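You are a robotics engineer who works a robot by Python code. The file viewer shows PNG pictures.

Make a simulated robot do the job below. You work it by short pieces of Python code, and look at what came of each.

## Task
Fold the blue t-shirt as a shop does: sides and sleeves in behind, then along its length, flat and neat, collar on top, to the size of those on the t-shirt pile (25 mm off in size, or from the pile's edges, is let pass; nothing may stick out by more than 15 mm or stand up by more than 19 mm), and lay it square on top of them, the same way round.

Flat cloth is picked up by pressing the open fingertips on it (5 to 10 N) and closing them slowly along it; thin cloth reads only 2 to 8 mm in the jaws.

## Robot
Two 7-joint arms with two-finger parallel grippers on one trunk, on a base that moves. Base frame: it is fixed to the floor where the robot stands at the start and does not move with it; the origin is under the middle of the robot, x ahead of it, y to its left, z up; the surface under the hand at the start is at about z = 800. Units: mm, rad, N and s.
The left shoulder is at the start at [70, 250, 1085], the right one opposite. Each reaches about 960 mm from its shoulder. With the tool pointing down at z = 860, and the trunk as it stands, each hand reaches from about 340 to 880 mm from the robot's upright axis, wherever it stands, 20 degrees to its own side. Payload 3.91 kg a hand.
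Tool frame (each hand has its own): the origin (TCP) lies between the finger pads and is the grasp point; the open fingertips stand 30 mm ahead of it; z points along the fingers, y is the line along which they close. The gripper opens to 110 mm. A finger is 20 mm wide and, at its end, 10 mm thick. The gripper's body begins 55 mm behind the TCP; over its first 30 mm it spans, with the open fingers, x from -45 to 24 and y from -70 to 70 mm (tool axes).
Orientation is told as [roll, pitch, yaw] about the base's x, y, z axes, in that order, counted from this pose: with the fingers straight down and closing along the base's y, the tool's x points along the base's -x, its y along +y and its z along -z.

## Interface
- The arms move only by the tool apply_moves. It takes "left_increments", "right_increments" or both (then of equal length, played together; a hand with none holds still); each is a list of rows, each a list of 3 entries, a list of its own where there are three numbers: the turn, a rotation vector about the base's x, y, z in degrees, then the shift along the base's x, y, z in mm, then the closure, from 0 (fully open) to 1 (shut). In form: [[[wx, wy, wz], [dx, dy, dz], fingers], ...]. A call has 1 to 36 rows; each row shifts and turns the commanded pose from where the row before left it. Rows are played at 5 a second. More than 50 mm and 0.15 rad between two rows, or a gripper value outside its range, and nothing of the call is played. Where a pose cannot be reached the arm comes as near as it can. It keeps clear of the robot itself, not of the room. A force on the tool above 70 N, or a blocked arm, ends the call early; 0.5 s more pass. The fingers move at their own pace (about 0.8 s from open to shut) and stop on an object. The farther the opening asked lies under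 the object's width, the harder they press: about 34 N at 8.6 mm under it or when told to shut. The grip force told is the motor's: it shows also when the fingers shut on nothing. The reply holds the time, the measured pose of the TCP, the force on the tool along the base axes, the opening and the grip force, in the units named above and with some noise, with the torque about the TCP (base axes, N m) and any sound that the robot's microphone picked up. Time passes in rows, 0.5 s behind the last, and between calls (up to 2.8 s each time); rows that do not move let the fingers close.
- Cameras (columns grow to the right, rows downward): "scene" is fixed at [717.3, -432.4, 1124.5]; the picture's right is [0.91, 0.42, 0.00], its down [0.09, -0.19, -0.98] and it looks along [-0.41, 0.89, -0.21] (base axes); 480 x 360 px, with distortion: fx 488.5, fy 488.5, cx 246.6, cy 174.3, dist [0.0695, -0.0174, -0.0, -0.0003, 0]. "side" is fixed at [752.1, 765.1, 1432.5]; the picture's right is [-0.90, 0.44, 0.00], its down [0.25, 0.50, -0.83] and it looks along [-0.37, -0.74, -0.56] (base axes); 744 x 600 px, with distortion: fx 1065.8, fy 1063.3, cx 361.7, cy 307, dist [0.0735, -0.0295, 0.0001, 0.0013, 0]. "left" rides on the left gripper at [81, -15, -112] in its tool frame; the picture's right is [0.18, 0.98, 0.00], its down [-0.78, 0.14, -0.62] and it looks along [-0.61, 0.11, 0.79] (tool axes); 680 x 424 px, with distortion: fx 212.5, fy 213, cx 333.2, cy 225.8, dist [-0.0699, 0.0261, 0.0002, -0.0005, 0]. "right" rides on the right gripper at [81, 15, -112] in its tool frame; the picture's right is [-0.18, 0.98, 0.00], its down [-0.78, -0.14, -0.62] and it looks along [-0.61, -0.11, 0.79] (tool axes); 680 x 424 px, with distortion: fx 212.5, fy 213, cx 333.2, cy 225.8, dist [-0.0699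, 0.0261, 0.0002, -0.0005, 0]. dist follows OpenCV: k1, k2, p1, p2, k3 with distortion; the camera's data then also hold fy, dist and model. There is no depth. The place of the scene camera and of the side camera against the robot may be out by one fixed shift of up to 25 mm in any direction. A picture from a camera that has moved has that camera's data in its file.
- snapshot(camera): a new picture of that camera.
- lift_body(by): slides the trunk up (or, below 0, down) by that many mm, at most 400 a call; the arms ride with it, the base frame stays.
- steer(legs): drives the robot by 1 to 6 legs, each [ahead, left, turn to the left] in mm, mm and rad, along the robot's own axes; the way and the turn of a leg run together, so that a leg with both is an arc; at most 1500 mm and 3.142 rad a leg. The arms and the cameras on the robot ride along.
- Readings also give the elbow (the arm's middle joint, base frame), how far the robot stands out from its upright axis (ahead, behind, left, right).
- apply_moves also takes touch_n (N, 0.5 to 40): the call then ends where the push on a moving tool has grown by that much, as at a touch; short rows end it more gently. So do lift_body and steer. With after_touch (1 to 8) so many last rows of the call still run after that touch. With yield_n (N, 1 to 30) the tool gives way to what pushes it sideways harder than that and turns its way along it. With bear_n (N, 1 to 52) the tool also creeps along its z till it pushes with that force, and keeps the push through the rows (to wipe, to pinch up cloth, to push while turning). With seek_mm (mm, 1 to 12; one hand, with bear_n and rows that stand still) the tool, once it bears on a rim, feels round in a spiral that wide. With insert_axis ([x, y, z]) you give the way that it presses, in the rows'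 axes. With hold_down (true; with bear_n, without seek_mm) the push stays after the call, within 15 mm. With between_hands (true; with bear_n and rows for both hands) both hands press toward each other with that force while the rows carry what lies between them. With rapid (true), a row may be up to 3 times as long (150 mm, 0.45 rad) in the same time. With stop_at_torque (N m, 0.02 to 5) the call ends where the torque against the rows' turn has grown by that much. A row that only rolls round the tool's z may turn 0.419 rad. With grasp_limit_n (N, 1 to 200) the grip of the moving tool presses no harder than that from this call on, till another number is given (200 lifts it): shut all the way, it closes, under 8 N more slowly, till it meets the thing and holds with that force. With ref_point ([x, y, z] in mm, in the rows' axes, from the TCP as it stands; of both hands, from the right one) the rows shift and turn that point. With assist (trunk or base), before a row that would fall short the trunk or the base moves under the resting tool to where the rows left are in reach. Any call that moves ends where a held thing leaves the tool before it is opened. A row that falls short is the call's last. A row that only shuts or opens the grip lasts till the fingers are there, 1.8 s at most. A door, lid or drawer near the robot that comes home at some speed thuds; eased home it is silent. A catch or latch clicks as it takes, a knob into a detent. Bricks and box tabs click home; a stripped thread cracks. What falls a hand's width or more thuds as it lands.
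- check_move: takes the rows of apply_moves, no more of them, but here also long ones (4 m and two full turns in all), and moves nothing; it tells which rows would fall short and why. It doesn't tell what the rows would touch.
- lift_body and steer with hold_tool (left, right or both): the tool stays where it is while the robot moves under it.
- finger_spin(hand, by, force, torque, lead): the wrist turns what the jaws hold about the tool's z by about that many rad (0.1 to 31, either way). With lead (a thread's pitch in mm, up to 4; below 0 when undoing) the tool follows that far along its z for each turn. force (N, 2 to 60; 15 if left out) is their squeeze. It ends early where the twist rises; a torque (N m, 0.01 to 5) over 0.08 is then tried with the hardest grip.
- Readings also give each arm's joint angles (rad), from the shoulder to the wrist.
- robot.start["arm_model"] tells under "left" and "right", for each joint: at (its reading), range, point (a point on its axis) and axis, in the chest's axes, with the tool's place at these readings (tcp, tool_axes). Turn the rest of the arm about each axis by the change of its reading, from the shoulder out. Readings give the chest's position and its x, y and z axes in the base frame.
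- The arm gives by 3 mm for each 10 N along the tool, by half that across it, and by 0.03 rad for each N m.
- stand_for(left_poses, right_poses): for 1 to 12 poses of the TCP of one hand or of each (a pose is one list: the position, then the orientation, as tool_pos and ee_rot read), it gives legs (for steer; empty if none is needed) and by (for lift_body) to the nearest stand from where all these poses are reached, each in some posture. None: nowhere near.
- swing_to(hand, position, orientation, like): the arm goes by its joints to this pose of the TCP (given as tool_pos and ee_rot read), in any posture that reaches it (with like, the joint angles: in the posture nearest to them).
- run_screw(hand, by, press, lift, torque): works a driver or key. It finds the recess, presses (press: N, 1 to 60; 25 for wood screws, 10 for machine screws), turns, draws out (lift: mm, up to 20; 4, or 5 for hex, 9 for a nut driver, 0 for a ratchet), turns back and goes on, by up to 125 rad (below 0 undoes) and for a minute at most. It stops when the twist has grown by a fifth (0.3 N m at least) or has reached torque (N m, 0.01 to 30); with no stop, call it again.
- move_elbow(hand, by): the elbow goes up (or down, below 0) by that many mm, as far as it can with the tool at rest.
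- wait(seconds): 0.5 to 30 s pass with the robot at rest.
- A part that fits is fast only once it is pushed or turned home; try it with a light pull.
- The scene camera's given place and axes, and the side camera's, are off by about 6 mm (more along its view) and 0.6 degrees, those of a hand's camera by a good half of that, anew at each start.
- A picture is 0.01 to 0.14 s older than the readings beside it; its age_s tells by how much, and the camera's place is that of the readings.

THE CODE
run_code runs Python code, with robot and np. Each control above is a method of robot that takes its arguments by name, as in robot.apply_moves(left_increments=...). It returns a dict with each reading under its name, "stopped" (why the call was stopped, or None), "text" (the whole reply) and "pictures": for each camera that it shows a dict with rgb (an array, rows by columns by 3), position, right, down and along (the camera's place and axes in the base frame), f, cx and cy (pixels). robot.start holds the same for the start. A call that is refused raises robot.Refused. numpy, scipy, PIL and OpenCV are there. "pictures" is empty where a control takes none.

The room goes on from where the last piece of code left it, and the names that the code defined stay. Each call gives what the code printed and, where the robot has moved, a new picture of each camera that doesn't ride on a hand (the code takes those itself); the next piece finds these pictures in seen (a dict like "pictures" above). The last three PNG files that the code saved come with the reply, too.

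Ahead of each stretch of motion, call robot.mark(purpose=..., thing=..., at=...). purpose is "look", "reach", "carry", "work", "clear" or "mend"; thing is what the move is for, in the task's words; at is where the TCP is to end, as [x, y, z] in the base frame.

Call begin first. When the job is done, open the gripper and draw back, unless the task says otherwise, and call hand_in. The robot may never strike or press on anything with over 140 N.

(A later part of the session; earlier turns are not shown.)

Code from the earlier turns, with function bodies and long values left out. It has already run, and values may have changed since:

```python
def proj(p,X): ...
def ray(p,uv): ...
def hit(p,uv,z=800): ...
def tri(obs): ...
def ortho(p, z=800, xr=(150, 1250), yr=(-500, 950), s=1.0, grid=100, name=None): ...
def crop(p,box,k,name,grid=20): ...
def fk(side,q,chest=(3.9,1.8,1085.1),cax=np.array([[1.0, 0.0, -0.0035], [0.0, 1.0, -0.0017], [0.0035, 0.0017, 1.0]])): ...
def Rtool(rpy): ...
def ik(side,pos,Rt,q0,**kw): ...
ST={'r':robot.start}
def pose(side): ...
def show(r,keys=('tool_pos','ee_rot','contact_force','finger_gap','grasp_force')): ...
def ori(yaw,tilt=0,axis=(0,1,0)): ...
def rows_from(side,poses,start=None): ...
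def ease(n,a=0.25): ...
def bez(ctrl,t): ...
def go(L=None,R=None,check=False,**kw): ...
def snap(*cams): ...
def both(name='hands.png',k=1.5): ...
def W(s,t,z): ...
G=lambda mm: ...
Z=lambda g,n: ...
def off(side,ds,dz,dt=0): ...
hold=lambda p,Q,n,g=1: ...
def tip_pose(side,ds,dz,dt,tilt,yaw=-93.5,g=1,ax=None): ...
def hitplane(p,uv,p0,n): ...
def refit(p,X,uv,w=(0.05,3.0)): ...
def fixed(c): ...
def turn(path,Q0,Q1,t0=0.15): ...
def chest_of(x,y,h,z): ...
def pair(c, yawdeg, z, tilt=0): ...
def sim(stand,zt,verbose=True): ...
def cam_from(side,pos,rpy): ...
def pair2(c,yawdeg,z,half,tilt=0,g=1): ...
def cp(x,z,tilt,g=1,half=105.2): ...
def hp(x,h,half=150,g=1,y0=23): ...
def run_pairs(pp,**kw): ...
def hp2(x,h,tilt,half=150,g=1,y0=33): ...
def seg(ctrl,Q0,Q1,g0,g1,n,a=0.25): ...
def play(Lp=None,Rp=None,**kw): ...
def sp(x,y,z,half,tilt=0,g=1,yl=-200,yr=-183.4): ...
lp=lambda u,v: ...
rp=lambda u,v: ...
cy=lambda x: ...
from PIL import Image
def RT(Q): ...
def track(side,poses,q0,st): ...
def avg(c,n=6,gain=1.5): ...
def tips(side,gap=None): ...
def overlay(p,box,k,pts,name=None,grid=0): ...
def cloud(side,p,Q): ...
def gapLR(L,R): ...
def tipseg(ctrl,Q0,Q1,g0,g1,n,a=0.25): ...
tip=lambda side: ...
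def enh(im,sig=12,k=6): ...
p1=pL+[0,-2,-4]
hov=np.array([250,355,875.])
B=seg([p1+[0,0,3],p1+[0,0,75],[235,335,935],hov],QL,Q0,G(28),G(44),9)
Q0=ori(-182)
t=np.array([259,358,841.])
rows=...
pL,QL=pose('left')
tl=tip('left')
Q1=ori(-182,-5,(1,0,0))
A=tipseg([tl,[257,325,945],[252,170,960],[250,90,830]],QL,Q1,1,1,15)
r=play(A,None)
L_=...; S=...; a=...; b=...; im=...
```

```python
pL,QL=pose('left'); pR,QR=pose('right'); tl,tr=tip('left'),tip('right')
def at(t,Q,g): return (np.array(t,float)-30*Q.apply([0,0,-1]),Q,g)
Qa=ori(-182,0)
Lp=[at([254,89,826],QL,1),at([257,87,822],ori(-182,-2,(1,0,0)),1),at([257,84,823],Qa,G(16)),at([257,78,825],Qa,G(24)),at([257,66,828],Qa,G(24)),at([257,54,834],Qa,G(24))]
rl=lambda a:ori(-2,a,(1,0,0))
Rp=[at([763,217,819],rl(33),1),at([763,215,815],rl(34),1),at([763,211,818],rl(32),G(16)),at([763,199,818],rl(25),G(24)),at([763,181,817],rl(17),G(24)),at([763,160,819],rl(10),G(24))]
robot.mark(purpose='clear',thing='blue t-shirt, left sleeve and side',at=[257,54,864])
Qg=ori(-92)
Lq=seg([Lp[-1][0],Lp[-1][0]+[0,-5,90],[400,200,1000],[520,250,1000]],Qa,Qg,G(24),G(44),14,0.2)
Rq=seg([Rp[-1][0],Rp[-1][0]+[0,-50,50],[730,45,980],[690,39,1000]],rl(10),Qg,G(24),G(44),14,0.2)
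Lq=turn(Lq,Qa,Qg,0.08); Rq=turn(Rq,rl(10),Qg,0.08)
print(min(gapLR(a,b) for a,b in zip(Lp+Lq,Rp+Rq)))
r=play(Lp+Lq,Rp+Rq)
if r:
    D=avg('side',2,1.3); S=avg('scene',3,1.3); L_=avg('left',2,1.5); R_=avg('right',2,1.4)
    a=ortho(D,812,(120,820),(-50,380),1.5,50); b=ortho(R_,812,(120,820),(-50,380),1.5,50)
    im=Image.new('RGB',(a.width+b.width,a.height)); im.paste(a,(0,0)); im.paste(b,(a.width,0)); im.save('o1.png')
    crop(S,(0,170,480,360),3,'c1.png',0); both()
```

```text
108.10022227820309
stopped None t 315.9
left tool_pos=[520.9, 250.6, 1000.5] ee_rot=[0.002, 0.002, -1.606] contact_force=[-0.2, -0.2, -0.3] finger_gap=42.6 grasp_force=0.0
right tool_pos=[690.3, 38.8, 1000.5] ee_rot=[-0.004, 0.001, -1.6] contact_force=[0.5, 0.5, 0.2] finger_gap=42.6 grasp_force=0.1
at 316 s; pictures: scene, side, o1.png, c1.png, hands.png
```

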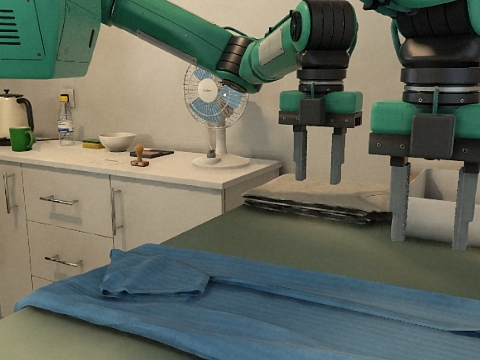

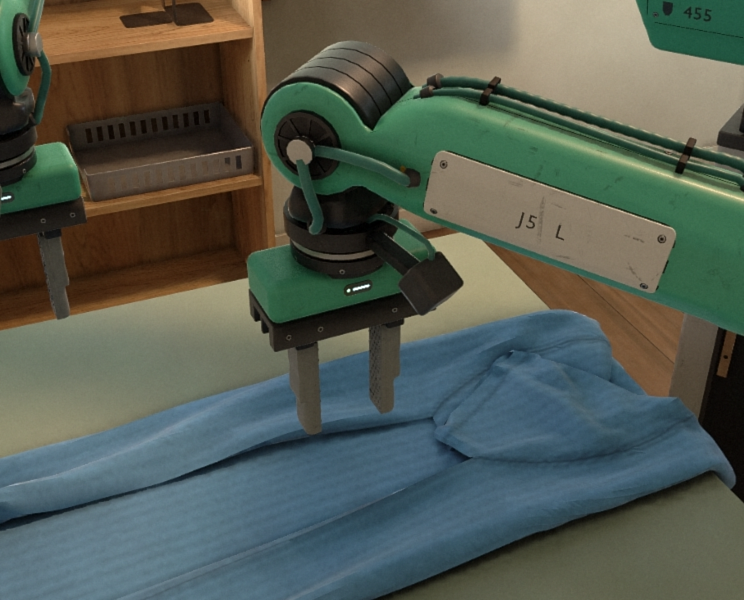

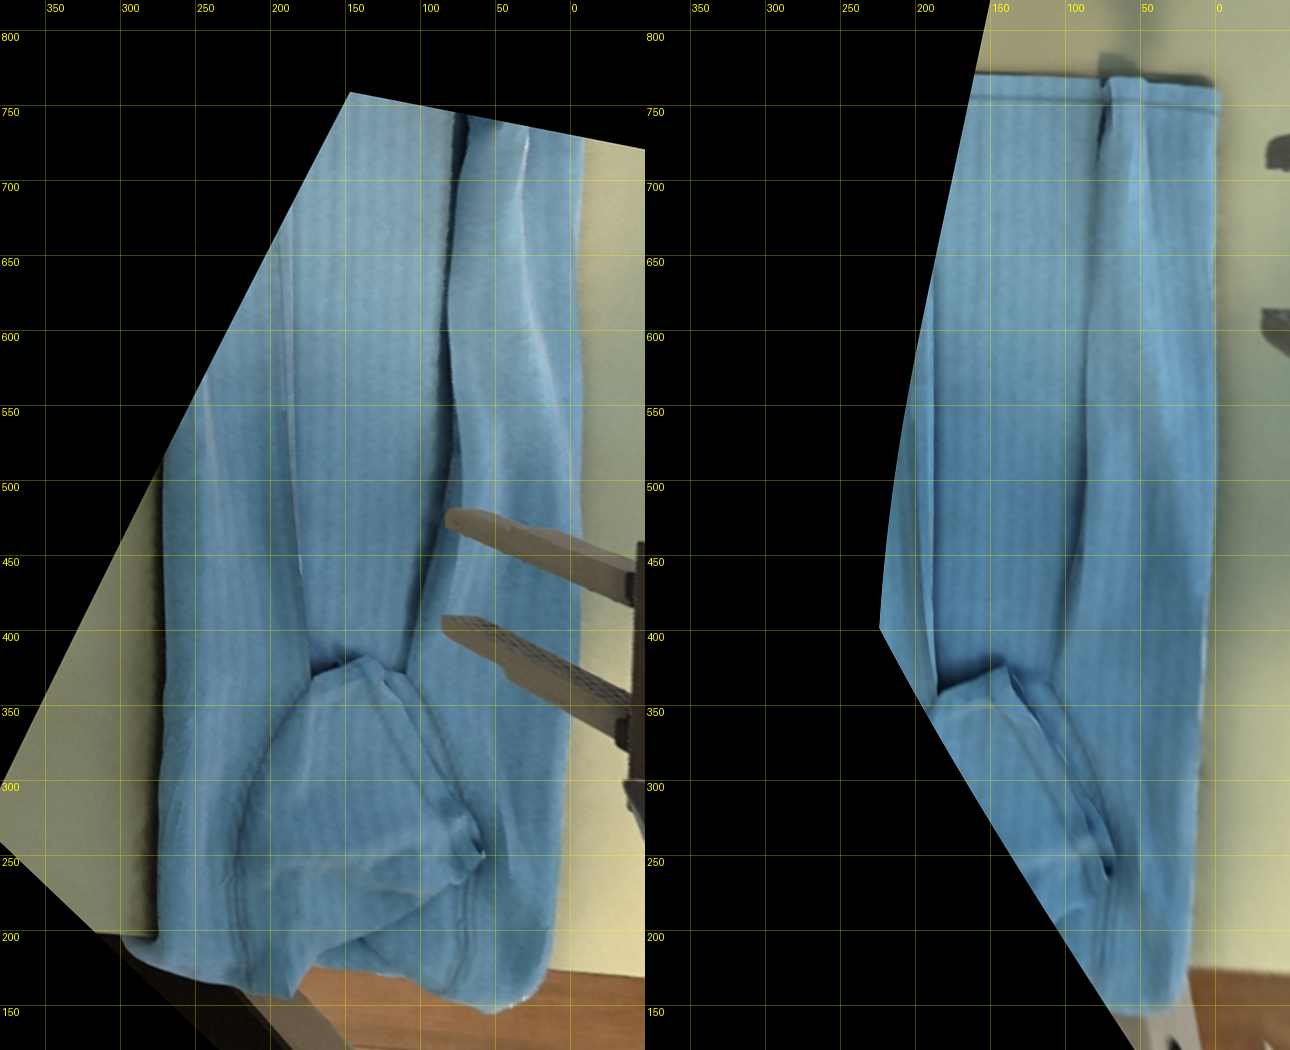

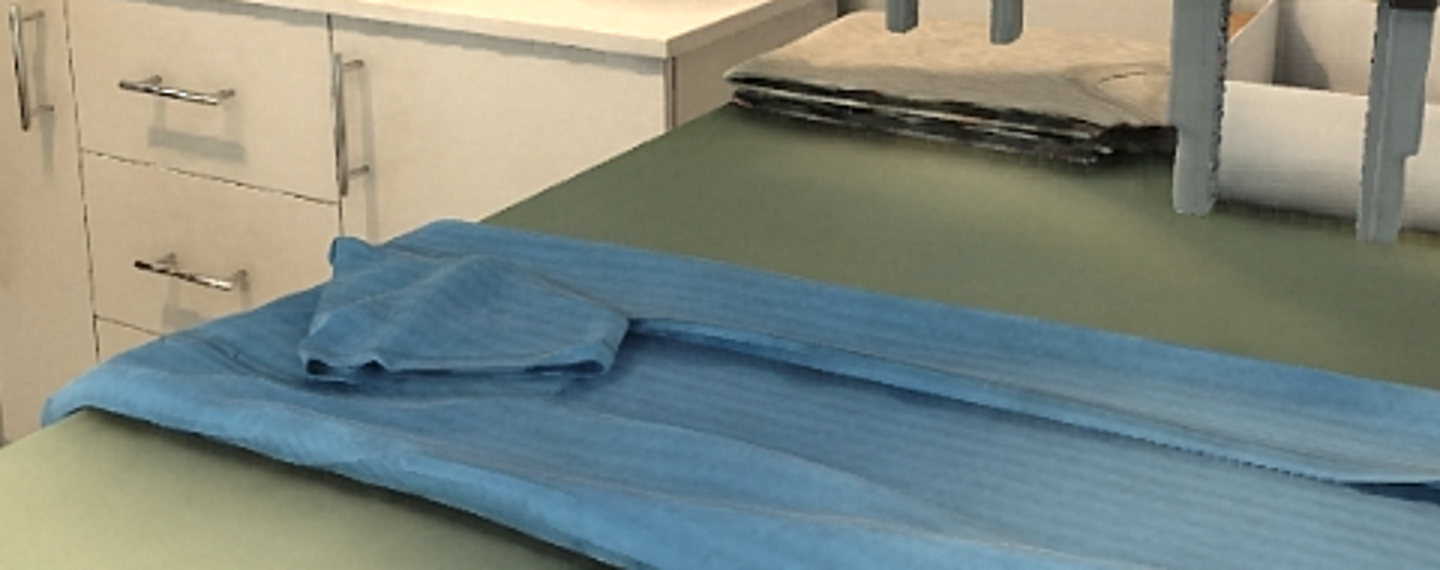

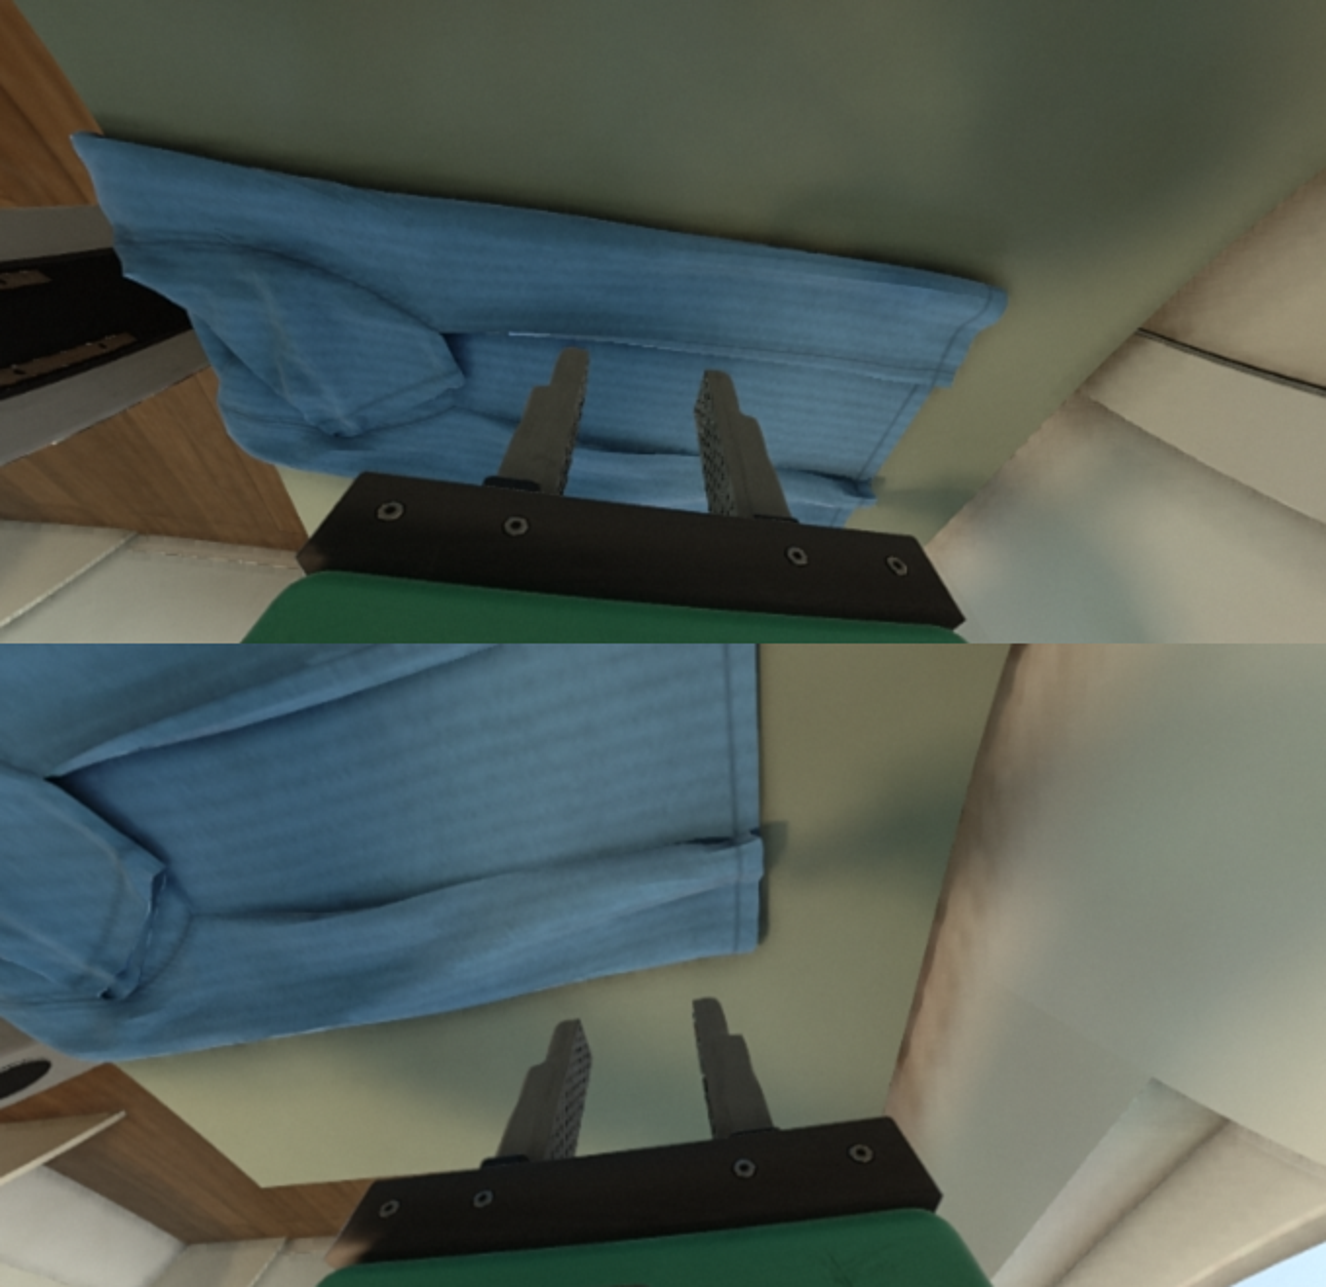

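```python
L_=avg('left',4,1.7)
ortho(L_,812,(120,820),(-50,380),1.5,50,'o1.png')
r=ST['r']; qL=np.array(r['left_joint angles']); qR=np.array(r['right_joint angles']); print(qL,qR,r['chest position'])
def PP(x,z,tilt,yc,half=100,yaw=-2):
    a,b=pair2((x,yc),yaw,z,half,tilt); return a[:2],b[:2]
def chk(poses,st,q=None):
    q=q or (qL,qR); out=[]
    for k,s in enumerate(('left','right')):
        t=track(s,[p[k] for p in poses],q[k],st); out.append(t)
    return out
for st in [(5,134,-2,1200),(40,134,-2,1230),(40,134,-2,1260),(50,134,-2,1280)]:
    a,b=chk([PP(650,900,0,138),PP(765,803,-5,136),PP(740,900,5,136),PP(680,1015,20,138)],st)
    print(st,'far',a[:2],a[2][1],b[:2],b[2][1])
    st2=(st[0]-400,148,-2,st[3])
    a,b=chk([PP(280,1015,20,150),PP(135,830,50,154),PP(80,830,80,156),PP(165,805,90,154,107),PP(165,805,70,154,107)],st2,(a[2][-1],b[2][-1]))
    print('   near',a[:2],a[2][3],b[:2],b[2][3])
```

```text
[ 1.11 -0.09 -1.36  1.42  1.06 -1.73 -0.73] [ 1.65  1.19 -2.    1.78 -1.62  1.22 -0.41] [7.6, 137.1, 1317.2]
(5, 134, -2, 1200) far (np.float64(0.0), np.float64(0.24)) [ 1.2   0.14 -1.18  0.67  1.13 -1.56 -1.09] (np.float64(0.0), np.float64(0.41)) [ 1.38  0.01 -1.81  0.54 -1.42  1.37 -1.04]
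   near (np.float64(0.0), np.float64(0.26)) [ 0.66  0.64 -1.66  1.86 -0.97 -1.43  0.33] (np.float64(80.0), np.float64(0.0)) [ 1.48 -0.1  -2.57  1.84 -2.86  1.96  1.09]
(40, 134, -2, 1230) far (np.float64(0.0), np.float64(0.27)) [ 1.11  0.22 -1.19  0.87  1.11 -1.55 -0.98] (np.float64(0.0), np.float64(0.52)) [ 1.36  0.11 -1.83  0.78 -1.46  1.3  -0.9 ]
   near (np.float64(0.0), np.float64(0.26)) [ 0.62  0.63 -1.73  1.84 -1.03 -1.49  0.38] (np.float64(89.5), np.float64(0.0)) [ 1.39 -0.11 -2.57  1.82 -2.86  2.01  1.11]
(40, 134, -2, 1260) far (np.float64(0.0), np.float64(0.31)) [ 1.09  0.19 -1.2   0.8   1.1  -1.5  -1.02] (np.float64(0.0), np.float64(0.48)) [ 1.31  0.08 -1.83  0.71 -1.47  1.27 -0.94]
   near (np.float64(0.0), np.float64(0.31)) [ 0.58  0.6  -1.72  1.75 -1.06 -1.47  0.43] (np.float64(99.6), np.float64(0.0)) [ 1.33 -0.12 -2.57  1.75 -2.86  2.    1.1 ]
(50, 134, -2, 1280) far (np.float64(0.0), np.float64(0.33)) [ 1.06  0.2  -1.21  0.82  1.09 -1.47 -1.  ] (np.float64(0.0), np.float64(0.49)) [ 1.29  0.09 -1.83  0.73 -1.49  1.24 -0.92]
   near (np.float64(0.0), np.float64(0.33)) [ 0.55  0.58 -1.73  1.7  -1.09 -1.48  0.47] (np.float64(106.4), np.float64(0.0)) [ 1.28 -0.12 -2.57  1.71 -2.86  2.01  1.1 ]
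at 316 s; pictures: o1.png
```

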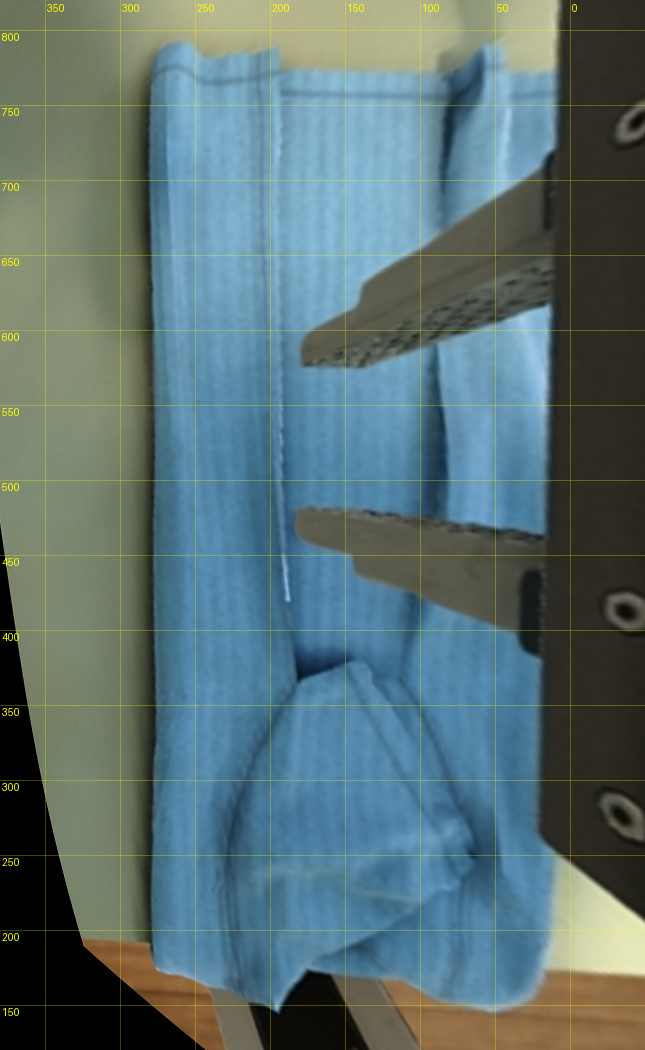

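```python
robot.mark(purpose='reach',thing='blue t-shirt, hem',at=[765,139,835])
r=robot.steer(legs=[[26,-5,-0.565]],hold_tool='both'); ST['r']=r; show(r); print(r['robot x, y, heading'],r['chest position'])
if r['stopped'] is None:
    r=robot.lift_body(by=-80); ST['r']=r; show(r); print(r['chest position'],r['left_elbow'],r['right_elbow'])
    pL,QL=pose('left'); pR,QR=pose('right')
    a,b=pair2((765,140),-1,850,100,-4,G(46))
    Lp=seg([pL,[720,243,925],a[0]],QL,a[1],G(44),G(46),9); Rp=seg([pR,[750,40,920],b[0]],QR,b[1],G(44),G(46),9)
    print(min(gapLR(x,y) for x,y in zip(Lp,Rp)))
    r=play(Lp,Rp)
    L_=avg('left',3,1.7); R_=avg('right',3,1.5)
    a=ortho(L_,808,(680,840),(150,330),4,10); b=ortho(R_,808,(680,840),(-50,130),4,10)
    im=Image.new('RGB',(a.width+b.width,a.height)); im.paste(a,(0,0)); im.paste(b,(a.width,0)); im.save('o1.png'); both()
```

```text
stopped None t 321.0
left tool_pos=[517.9, 257.4, 1000.6] ee_rot=[0.002, 0.0, -1.595] contact_force=[-0.3, -0.1, -0.3] finger_gap=42.6 grasp_force=0.0
right tool_pos=[690.6, 48.8, 1001.1] ee_rot=[-0.004, 0.0, -1.592] contact_force=[0.7, 0.4, 0.4] finger_gap=42.6 grasp_force=0.1
[30.4, 141.6, -0.01] [33.3, 139.4, 1315.2]
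stopped None t 322.5
left tool_pos=[518.0, 257.7, 921.1] ee_rot=[0.002, 0.0, -1.595] contact_force=[0.0, -0.1, -0.4] finger_gap=42.6 grasp_force=0.1
right tool_pos=[690.8, 48.8, 922.0] ee_rot=[-0.002, 0.0, -1.592] contact_force=[0.6, 0.4, 0.6] finger_gap=42.6 grasp_force=0.2
[32.9, 139.4, 1234.7] [383.0, 597.0, 1041.1] [476.0, -235.0, 1227.0]
40.25060386020453
stopped None t 325.5
left tool_pos=[769.1, 238.6, 879.2] ee_rot=[-0.073, 0.0, -1.587] contact_force=[0.0, -0.1, -0.2] finger_gap=45.6 grasp_force=0.1
right tool_pos=[765.3, 38.0, 877.7] ee_rot=[-0.066, 0.0, -1.592] contact_force=[0.8, 0.6, 0.5] finger_gap=45.6 grasp_force=0.1
at 326 s; pictures: scene, side, o1.png, hands.png
```

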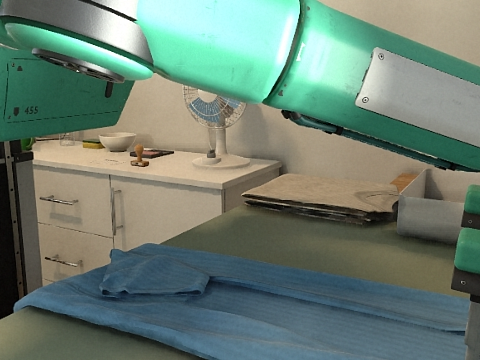

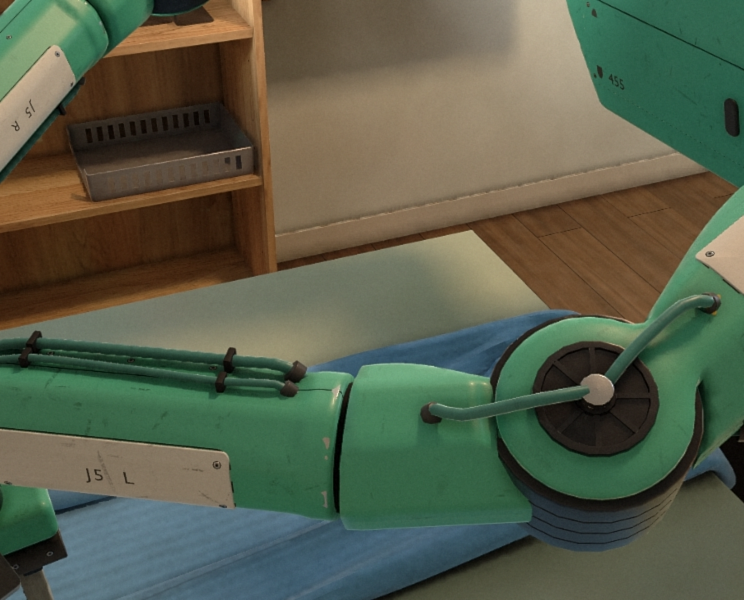

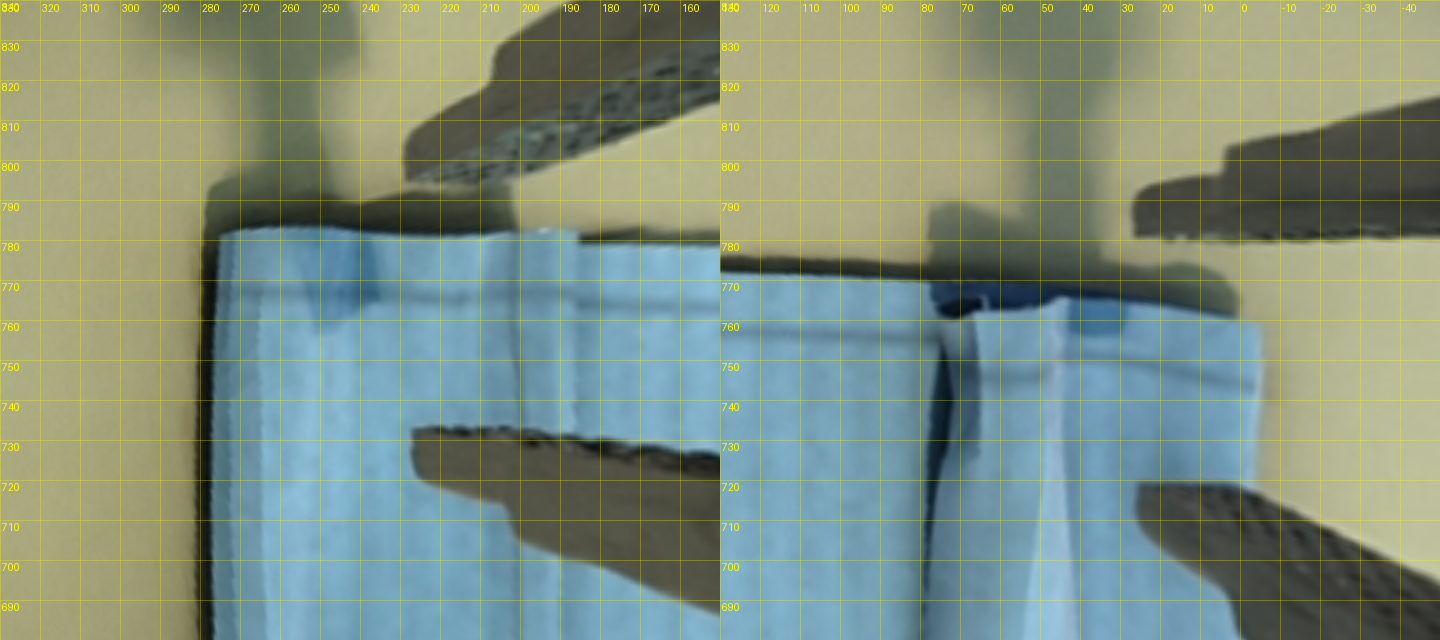

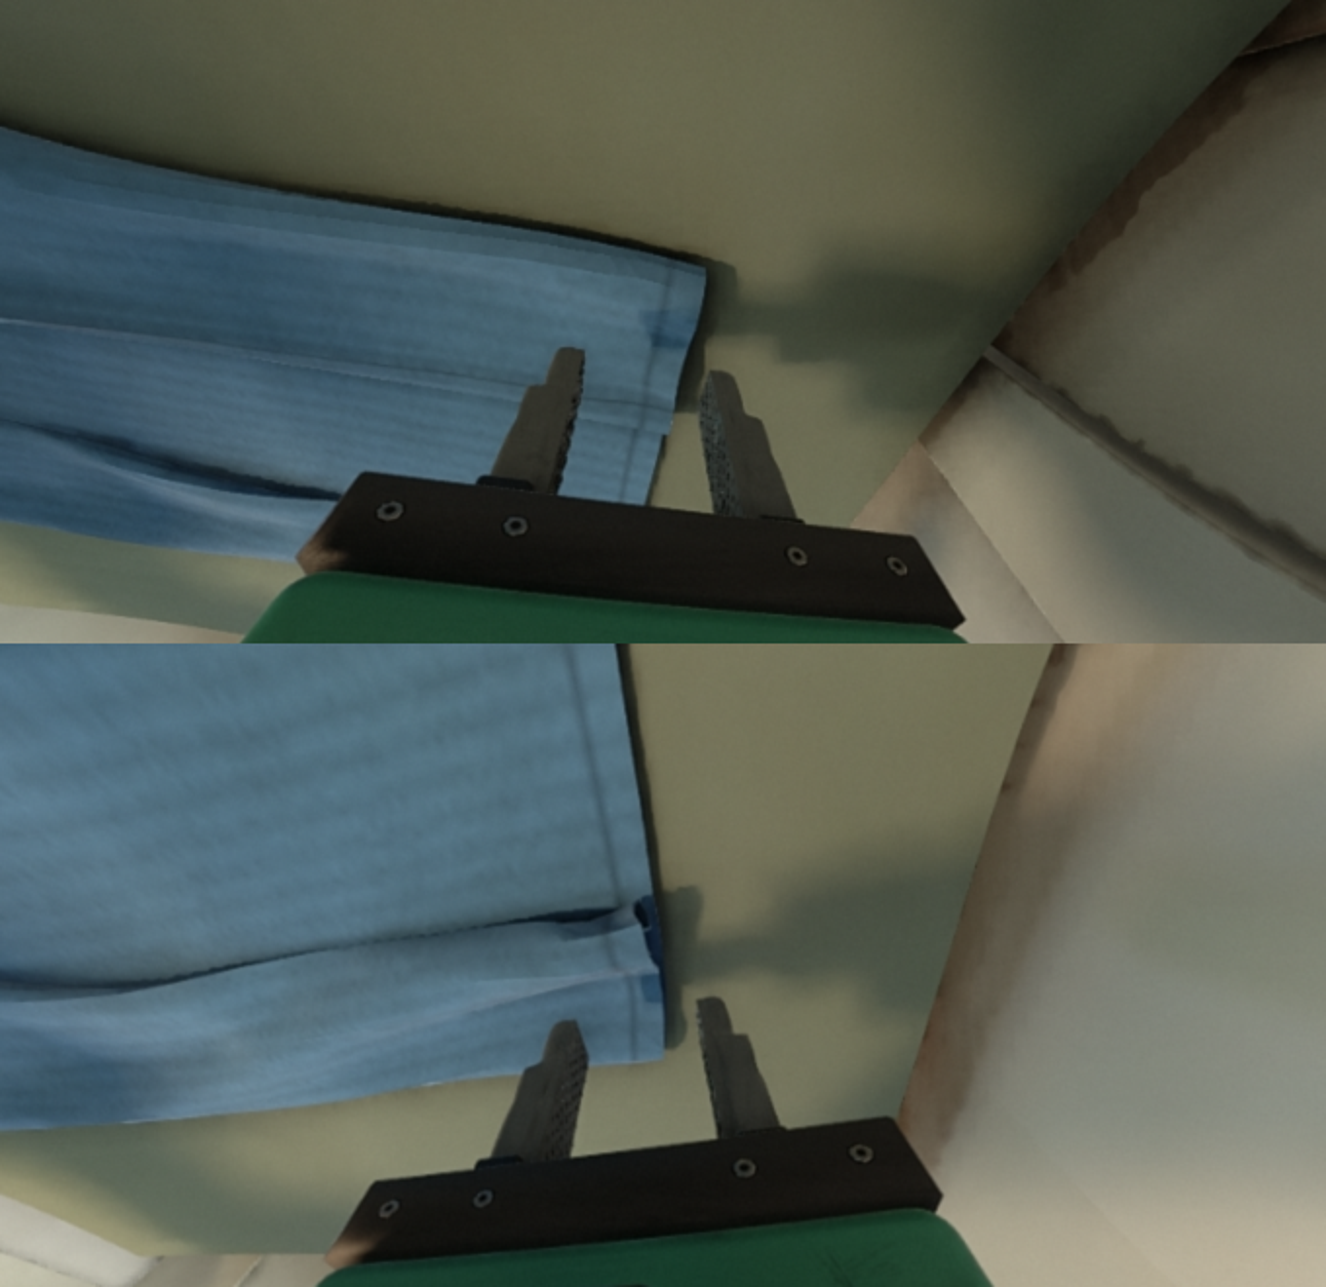

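```python
pL,QL=pose('left'); pR,QR=pose('right')
Qp=ori(-92,6,(0,1,0)); print(Qp.apply([0,0,-1]))
a=at([776,238,810],Qp,G(46)); b=at([763,36,811],Qp,G(46))
Lp=seg([pL,a[0]+[0,0,15],a[0]],QL,Qp,G(46),G(46),4); Rp=seg([pR,b[0]+[0,0,15],b[0]],QR,Qp,G(46),G(46),4)
r=play(Lp,Rp)
robot.mark(purpose='work',thing='blue t-shirt, hem',at=[745,137,850])
rows=Z(G(46),5)+[[[0,0,0],[-3.0,0.1,0],G(g)] for g in(40,34,28,22,16,10)]+[[[0,0,0],[-2,0,0],1],[[0,0,0],[0,0,0],1]]
r=robot.apply_moves(left_increments=rows,right_increments=rows,bear_n=6); ST['r']=r; show(r); print(r['left_elbow'],r['right_elbow'])
L_=avg('left',2,1.7); R_=avg('right',2,1.5)
a=crop(L_,(200,60,480,260),3,'tmp.png',0); b=crop(R_,(200,60,480,260),3,'tmp.png',0)
im=Image.new('RGB',(1680,600)); im.paste(a,(0,0)); im.paste(b,(840,0)); im.save('tmp.png')
```

```text
[-0.1  -0.   -0.99]
stopped None t 326.9
left tool_pos=[778.9, 237.1, 840.6] ee_rot=[-0.101, -0.003, -1.606] contact_force=[-0.6, 0.0, -0.3] finger_gap=45.6 grasp_force=0.0
right tool_pos=[766.6, 36.5, 840.8] ee_rot=[-0.112, 0.0, -1.6] contact_force=[0.7, 0.3, 0.6] finger_gap=45.6 grasp_force=0.1
stopped None t 330.0
left tool_pos=[759.0, 238.6, 835.3] ee_rot=[-0.101, -0.007, -1.606] contact_force=[1.4, 0.9, 5.2] finger_gap=3.8 grasp_force=34.4
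right tool_pos=[746.9, 38.2, 833.6] ee_rot=[-0.108, 0.0, -1.601] contact_force=[3.6, 0.8, 5.9] finger_gap=4.6 grasp_force=12.1
[461.0, 433.8, 1066.9] [482.8, -168.0, 1155.9]
at 330 s; pictures: scene, side, tmp.png
```

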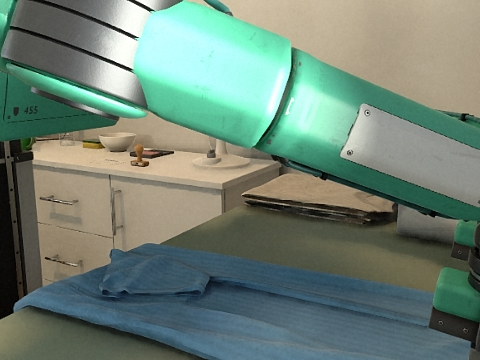

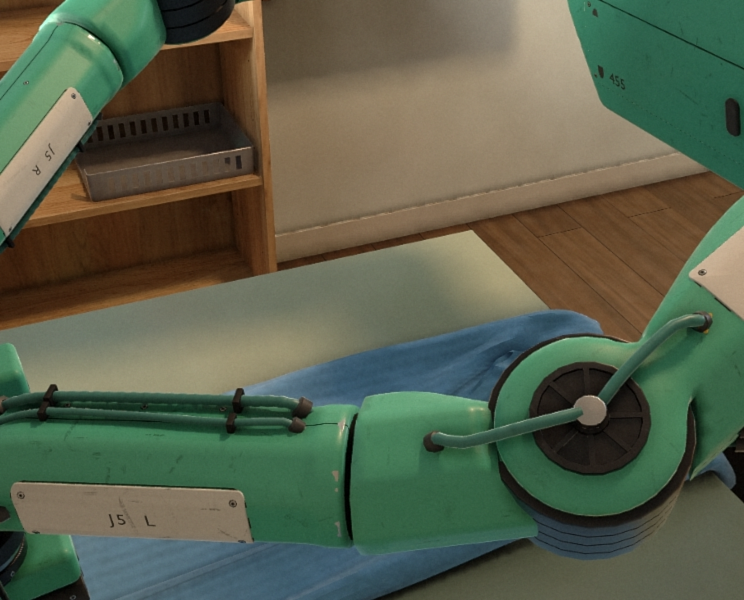

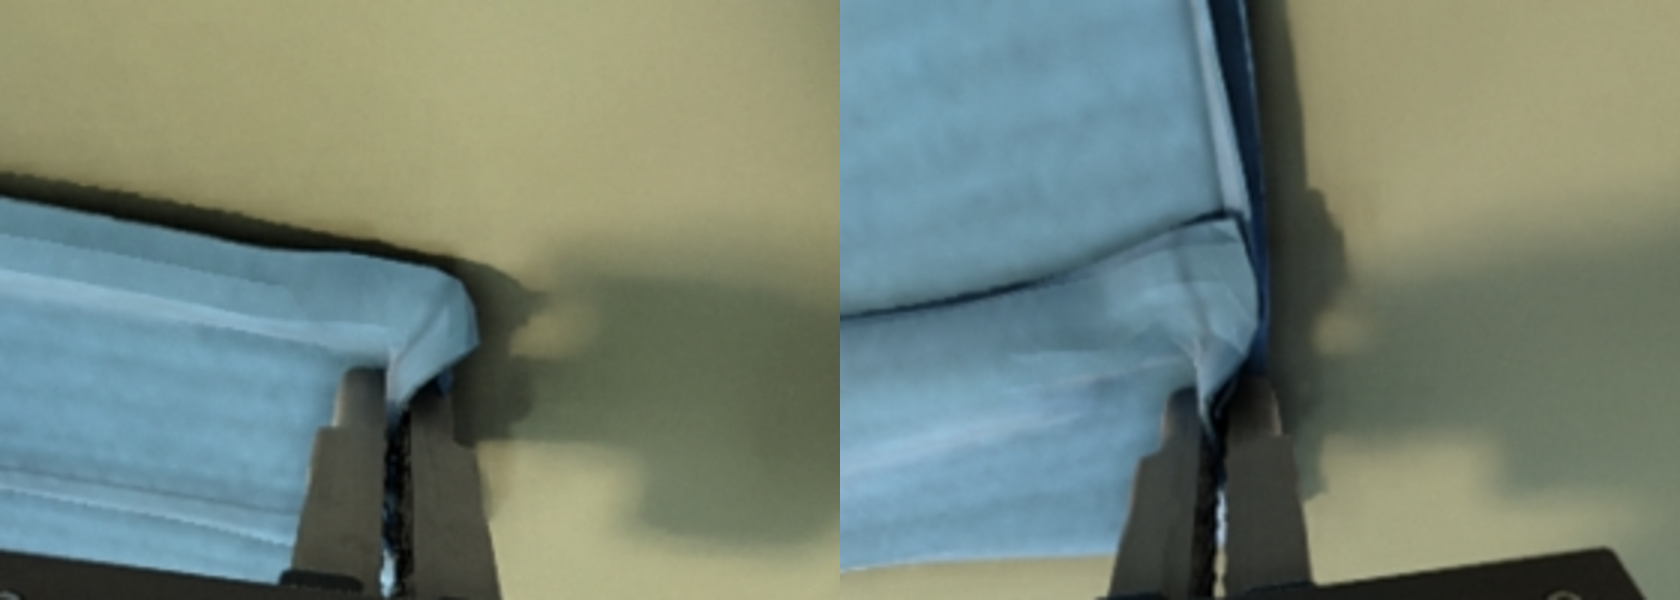

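```python
pL,QL=pose('left'); pR,QR=pose('right'); tl,tr=tip('left'),tip('right'); HL0,HR0=tl.copy(),tr.copy(); print(tl,tr)
Q1=ori(-92,0)
Lp=tipseg([tl,tl+[-1,0,25],tl+[-8,0,55]],QL,Q1,1,1,5); Rp=tipseg([tr,tr+[-1,0,25],tr+[-8,0,56]],QR,Q1,1,1,5)
r=play(Lp,Rp)
L_=avg('left',2,1.7); R_=avg('right',2,1.5); S=avg('scene',2,1.4)
a=crop(L_,(140,20,480,260),3,'tmp.png',0); b=crop(R_,(140,0,480,260),3,'tmp.png',0)
im=Image.new('RGB',(1020,1500)); im.paste(a,(0,0)); im.paste(b,(0,720)); im.save('tmp.png'); crop(S,(240,200,480,360),5,'c1.png',0)
```

```text
[755.97 238.5  805.45] [743.67  38.3  803.77]
stopped None t 331.5
left tool_pos=[747.3, 238.5, 887.4] ee_rot=[-0.004, 0.007, -1.604] contact_force=[-0.4, -0.6, -0.7] finger_gap=3.8 grasp_force=34.3
right tool_pos=[734.1, 36.7, 887.4] ee_rot=[-0.002, -0.003, -1.608] contact_force=[0.5, 0.9, 0.2] finger_gap=4.2 grasp_force=11.9
at 332 s; pictures: scene, side, tmp.png, c1.png
```

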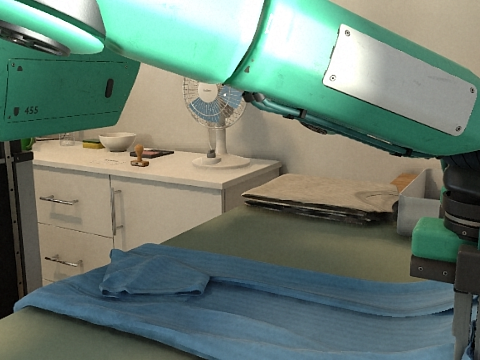

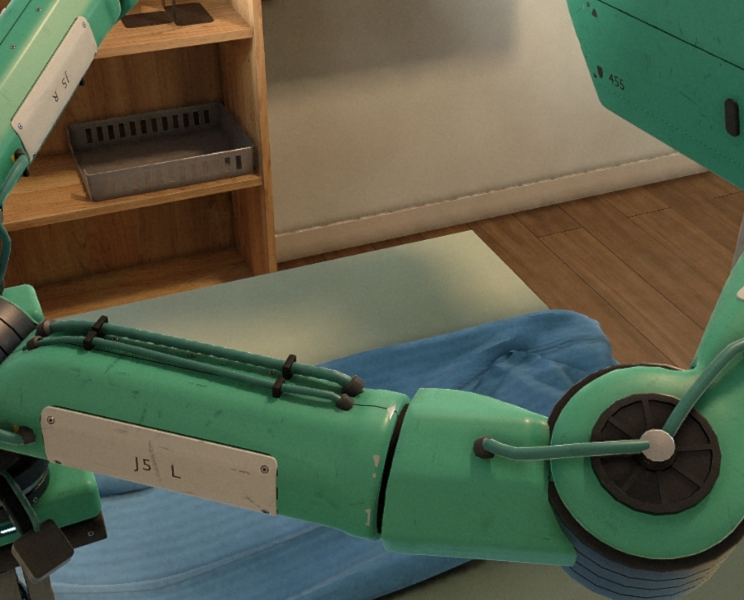

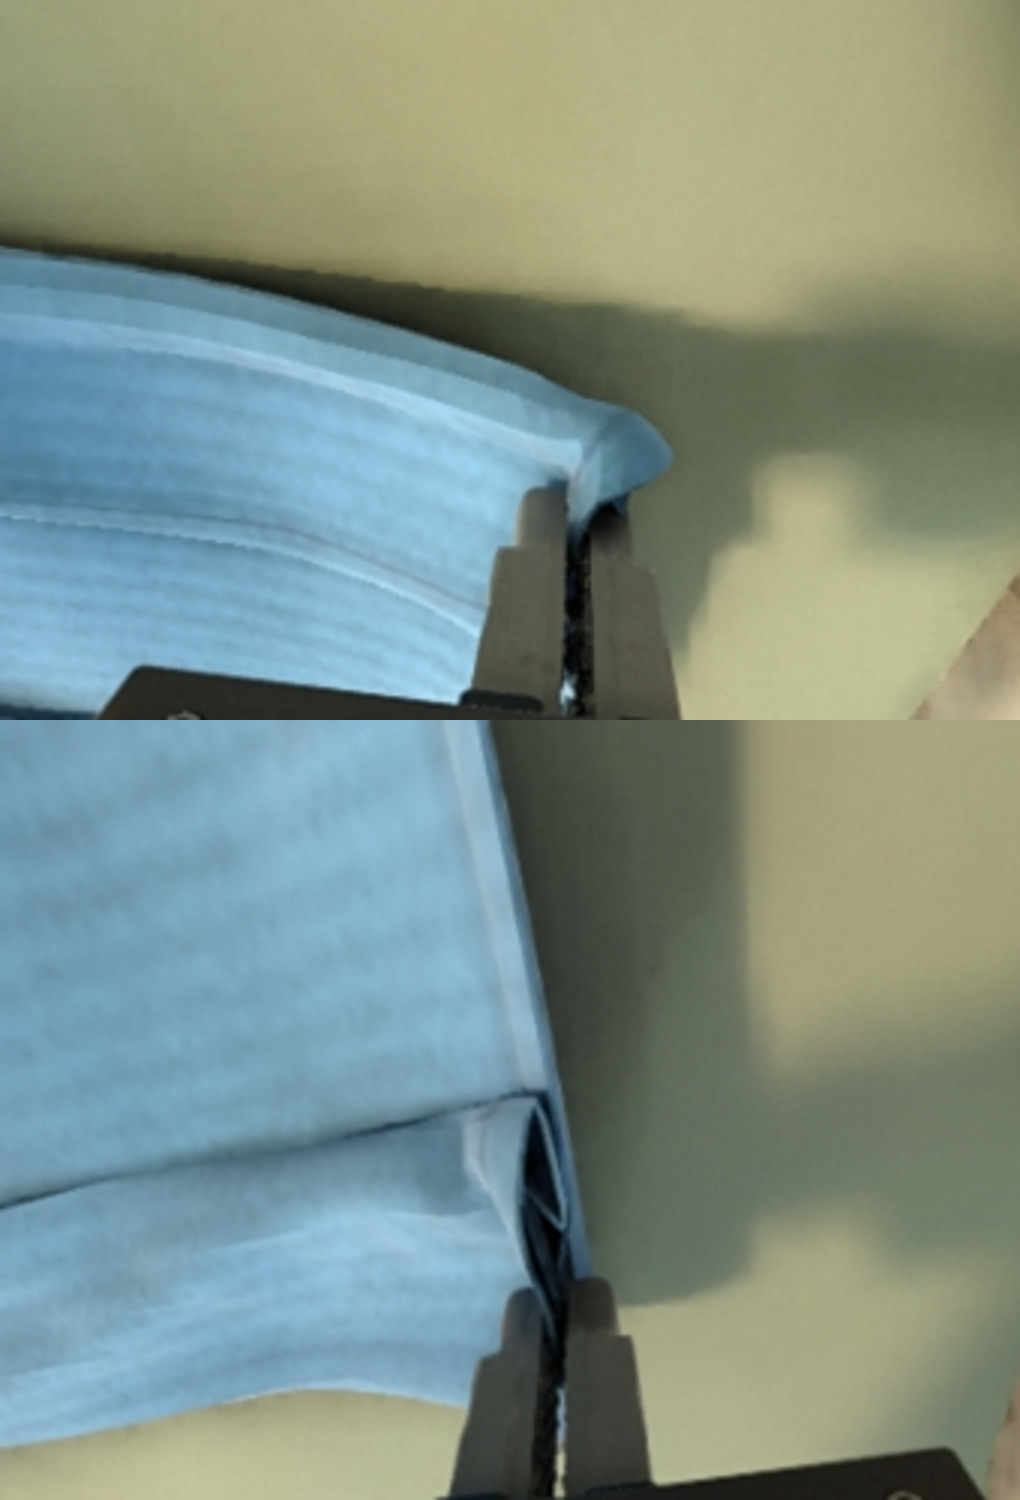

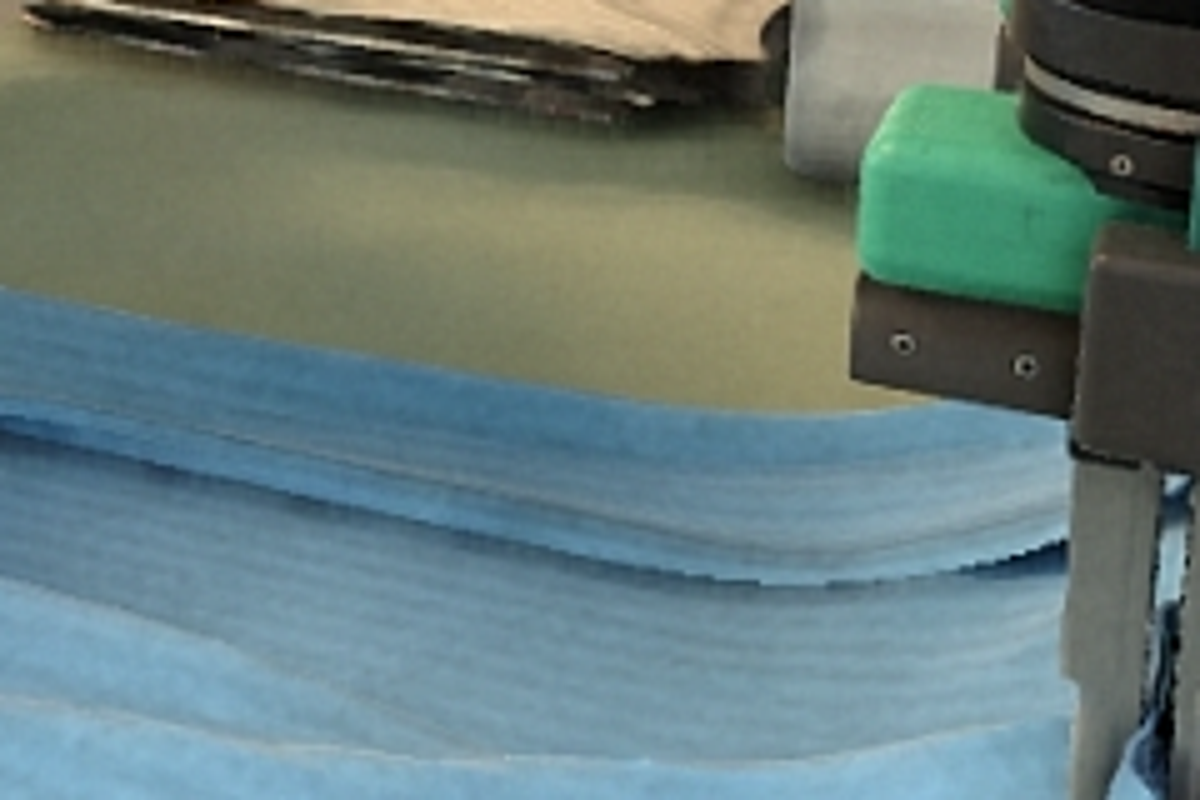

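```python
r=ST['r']; qL=np.array(r['left_joint angles']); qR=np.array(r['right_joint angles']); print(qL,qR)
pL,QL=pose('left'); pR,QR=pose('right'); tl,tr=tip('left'),tip('right')
Qt=lambda a,yaw=-92:ori(yaw,-a,(0.035,1,0))
Lp=tipseg([tl,[725,240,930],[622,243,975]],QL,Qt(18),1,1,8); Rp=tipseg([tr,[714,40,930],[613,43,975]],QR,Qt(18),1,1,8)
print(robot.check_move(left_increments=rows_from('left',Lp),right_increments=rows_from('right',Rp))['text'])
st=(30,140,-0.6,1235)
a=track('left',[p[:2] for p in Lp],qL,st); b=track('right',[p[:2] for p in Rp],qR,st); print(a[:2],a[2][-1],b[:2],b[2][-1])
st2=(-330,148,-0.6,1235)
for pit in(35,45,55,65):
    L2=tipseg([[262,251,975],[190,251,900],[166,251,832]],Qt(18),Qt(pit),1,1,6); R2=tipseg([[253,51,975],[184,51,900],[160,51,832]],Qt(18),Qt(pit),1,1,6)
    c=track('left',[p[:2] for p in L2],a[2][-1],st2); d=track('right',[p[:2] for p in R2],b[2][-1],st2)
    print(pit,c[:2],c[2][-1],fk('left',c[2][-1],**chest_of(*st2))[2][3].round(0),d[:2],d[2][-1])
```

```text
[ 1.12  0.27 -1.15  1.1   1.05 -1.62 -0.87] [ 1.49  0.29 -1.87  1.14 -1.51  1.25 -0.69]
every row is in reach
(np.float64(0.0), np.float64(0.25)) [ 1.07  0.54 -1.1   1.92  0.93 -1.76 -0.45] (np.float64(0.0), np.float64(0.6)) [ 1.73  0.52 -1.9   1.91 -1.85  1.25 -0.08]
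35 (np.float64(0.0), np.float64(0.26)) [ 0.75  0.65 -1.37  2.17  0.26 -1.53 -0.19] [-27. 620. 997.] (np.float64(0.0), np.float64(0.22)) [ 1.42  0.47 -2.12  2.15 -2.65  1.37  0.46]
45 (np.float64(0.0), np.float64(0.27)) [ 0.7   0.66 -1.44  2.19  0.   -1.5  -0.12] [-40. 624. 989.] (np.float64(0.0), np.float64(0.0)) [ 1.39  0.43 -2.19  2.16 -2.86  1.5   0.57]
55 (np.float64(0.0), np.float64(0.27)) [ 0.66  0.67 -1.51  2.18 -0.26 -1.48 -0.05] [-52. 625. 980.] (np.float64(0.0), np.float64(0.0)) [ 1.6   0.11 -2.56  2.15 -2.86  1.56  1.04]
65 (np.float64(0.0), np.float64(0.28)) [ 0.62  0.66 -1.57  2.14 -0.51 -1.46  0.04] [-63. 624. 971.] (np.float64(21.2), np.float64(0.0)) [ 1.54  0.02 -2.57  2.11 -2.86  1.76  1.08]
at 332 s; pictures: scene, side
```

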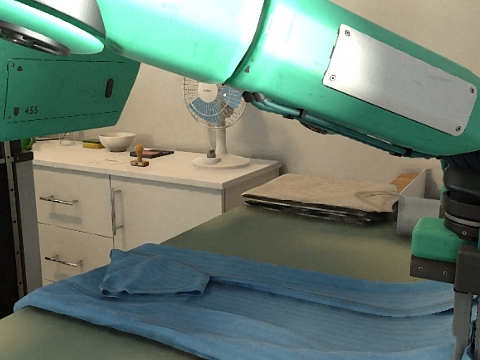

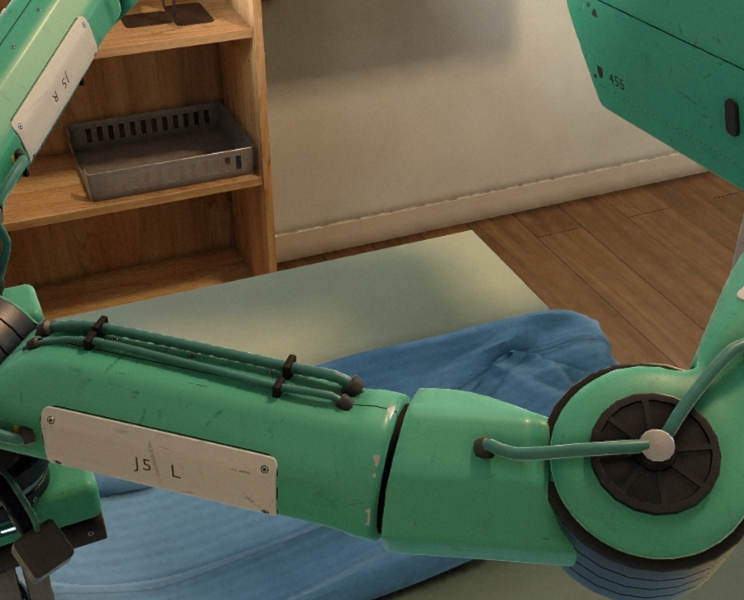

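```python
robot.mark(purpose='work',thing='blue t-shirt, fold along its length',at=[145,151,856])
Lp=tipseg([tl,[722,240,925],[632,243,962]],QL,Qt(18),1,1,7,0.2); Rp=tipseg([tr,[711,40,925],[623,42,962]],QR,Qt(18),1,1,7,0.2)
r=play(Lp,Rp)
if r and r['stopped'] is None:
    r=robot.steer(legs=[[-375,2,0]]); ST['r']=r; show(r); print(r['robot x, y, heading'],r['left_elbow'],r['right_elbow'],tip('left'),tip('right'))
    D=avg('side',2,1.3); S=avg('scene',2,1.3); crop(S,(0,120,480,360),3,'c1.png',0); crop(D,(0,200,744,600),2,'tmp.png',0); both()
```

```text
stopped None t 333.6
left tool_pos=[622.3, 243.3, 990.6] ee_rot=[0.312, -0.002, -1.609] contact_force=[-0.2, -0.3, -0.3] finger_gap=3.8 grasp_force=33.4
right tool_pos=[613.8, 42.5, 990.3] ee_rot=[0.314, -0.002, -1.604] contact_force=[0.8, 1.0, 0.1] finger_gap=4.2 grasp_force=11.9
stopped None t 336.7
left tool_pos=[248.0, 250.1, 991.4] ee_rot=[0.314, -0.002, -1.607] contact_force=[-0.2, -0.4, -0.4] finger_gap=3.8 grasp_force=34.0
right tool_pos=[239.9, 49.2, 991.4] ee_rot=[0.314, -0.002, -1.602] contact_force=[0.6, 0.8, 0.1] finger_gap=4.2 grasp_force=11.7
[-348.4, 146.2, -0.014] [44.0, 580.9, 1075.8] [76.0, -285.9, 1287.0] [257.26 249.71 962.87] [249.16  48.85 962.87]
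at 337 s; pictures: scene, side, c1.png, tmp.png, hands.png
```

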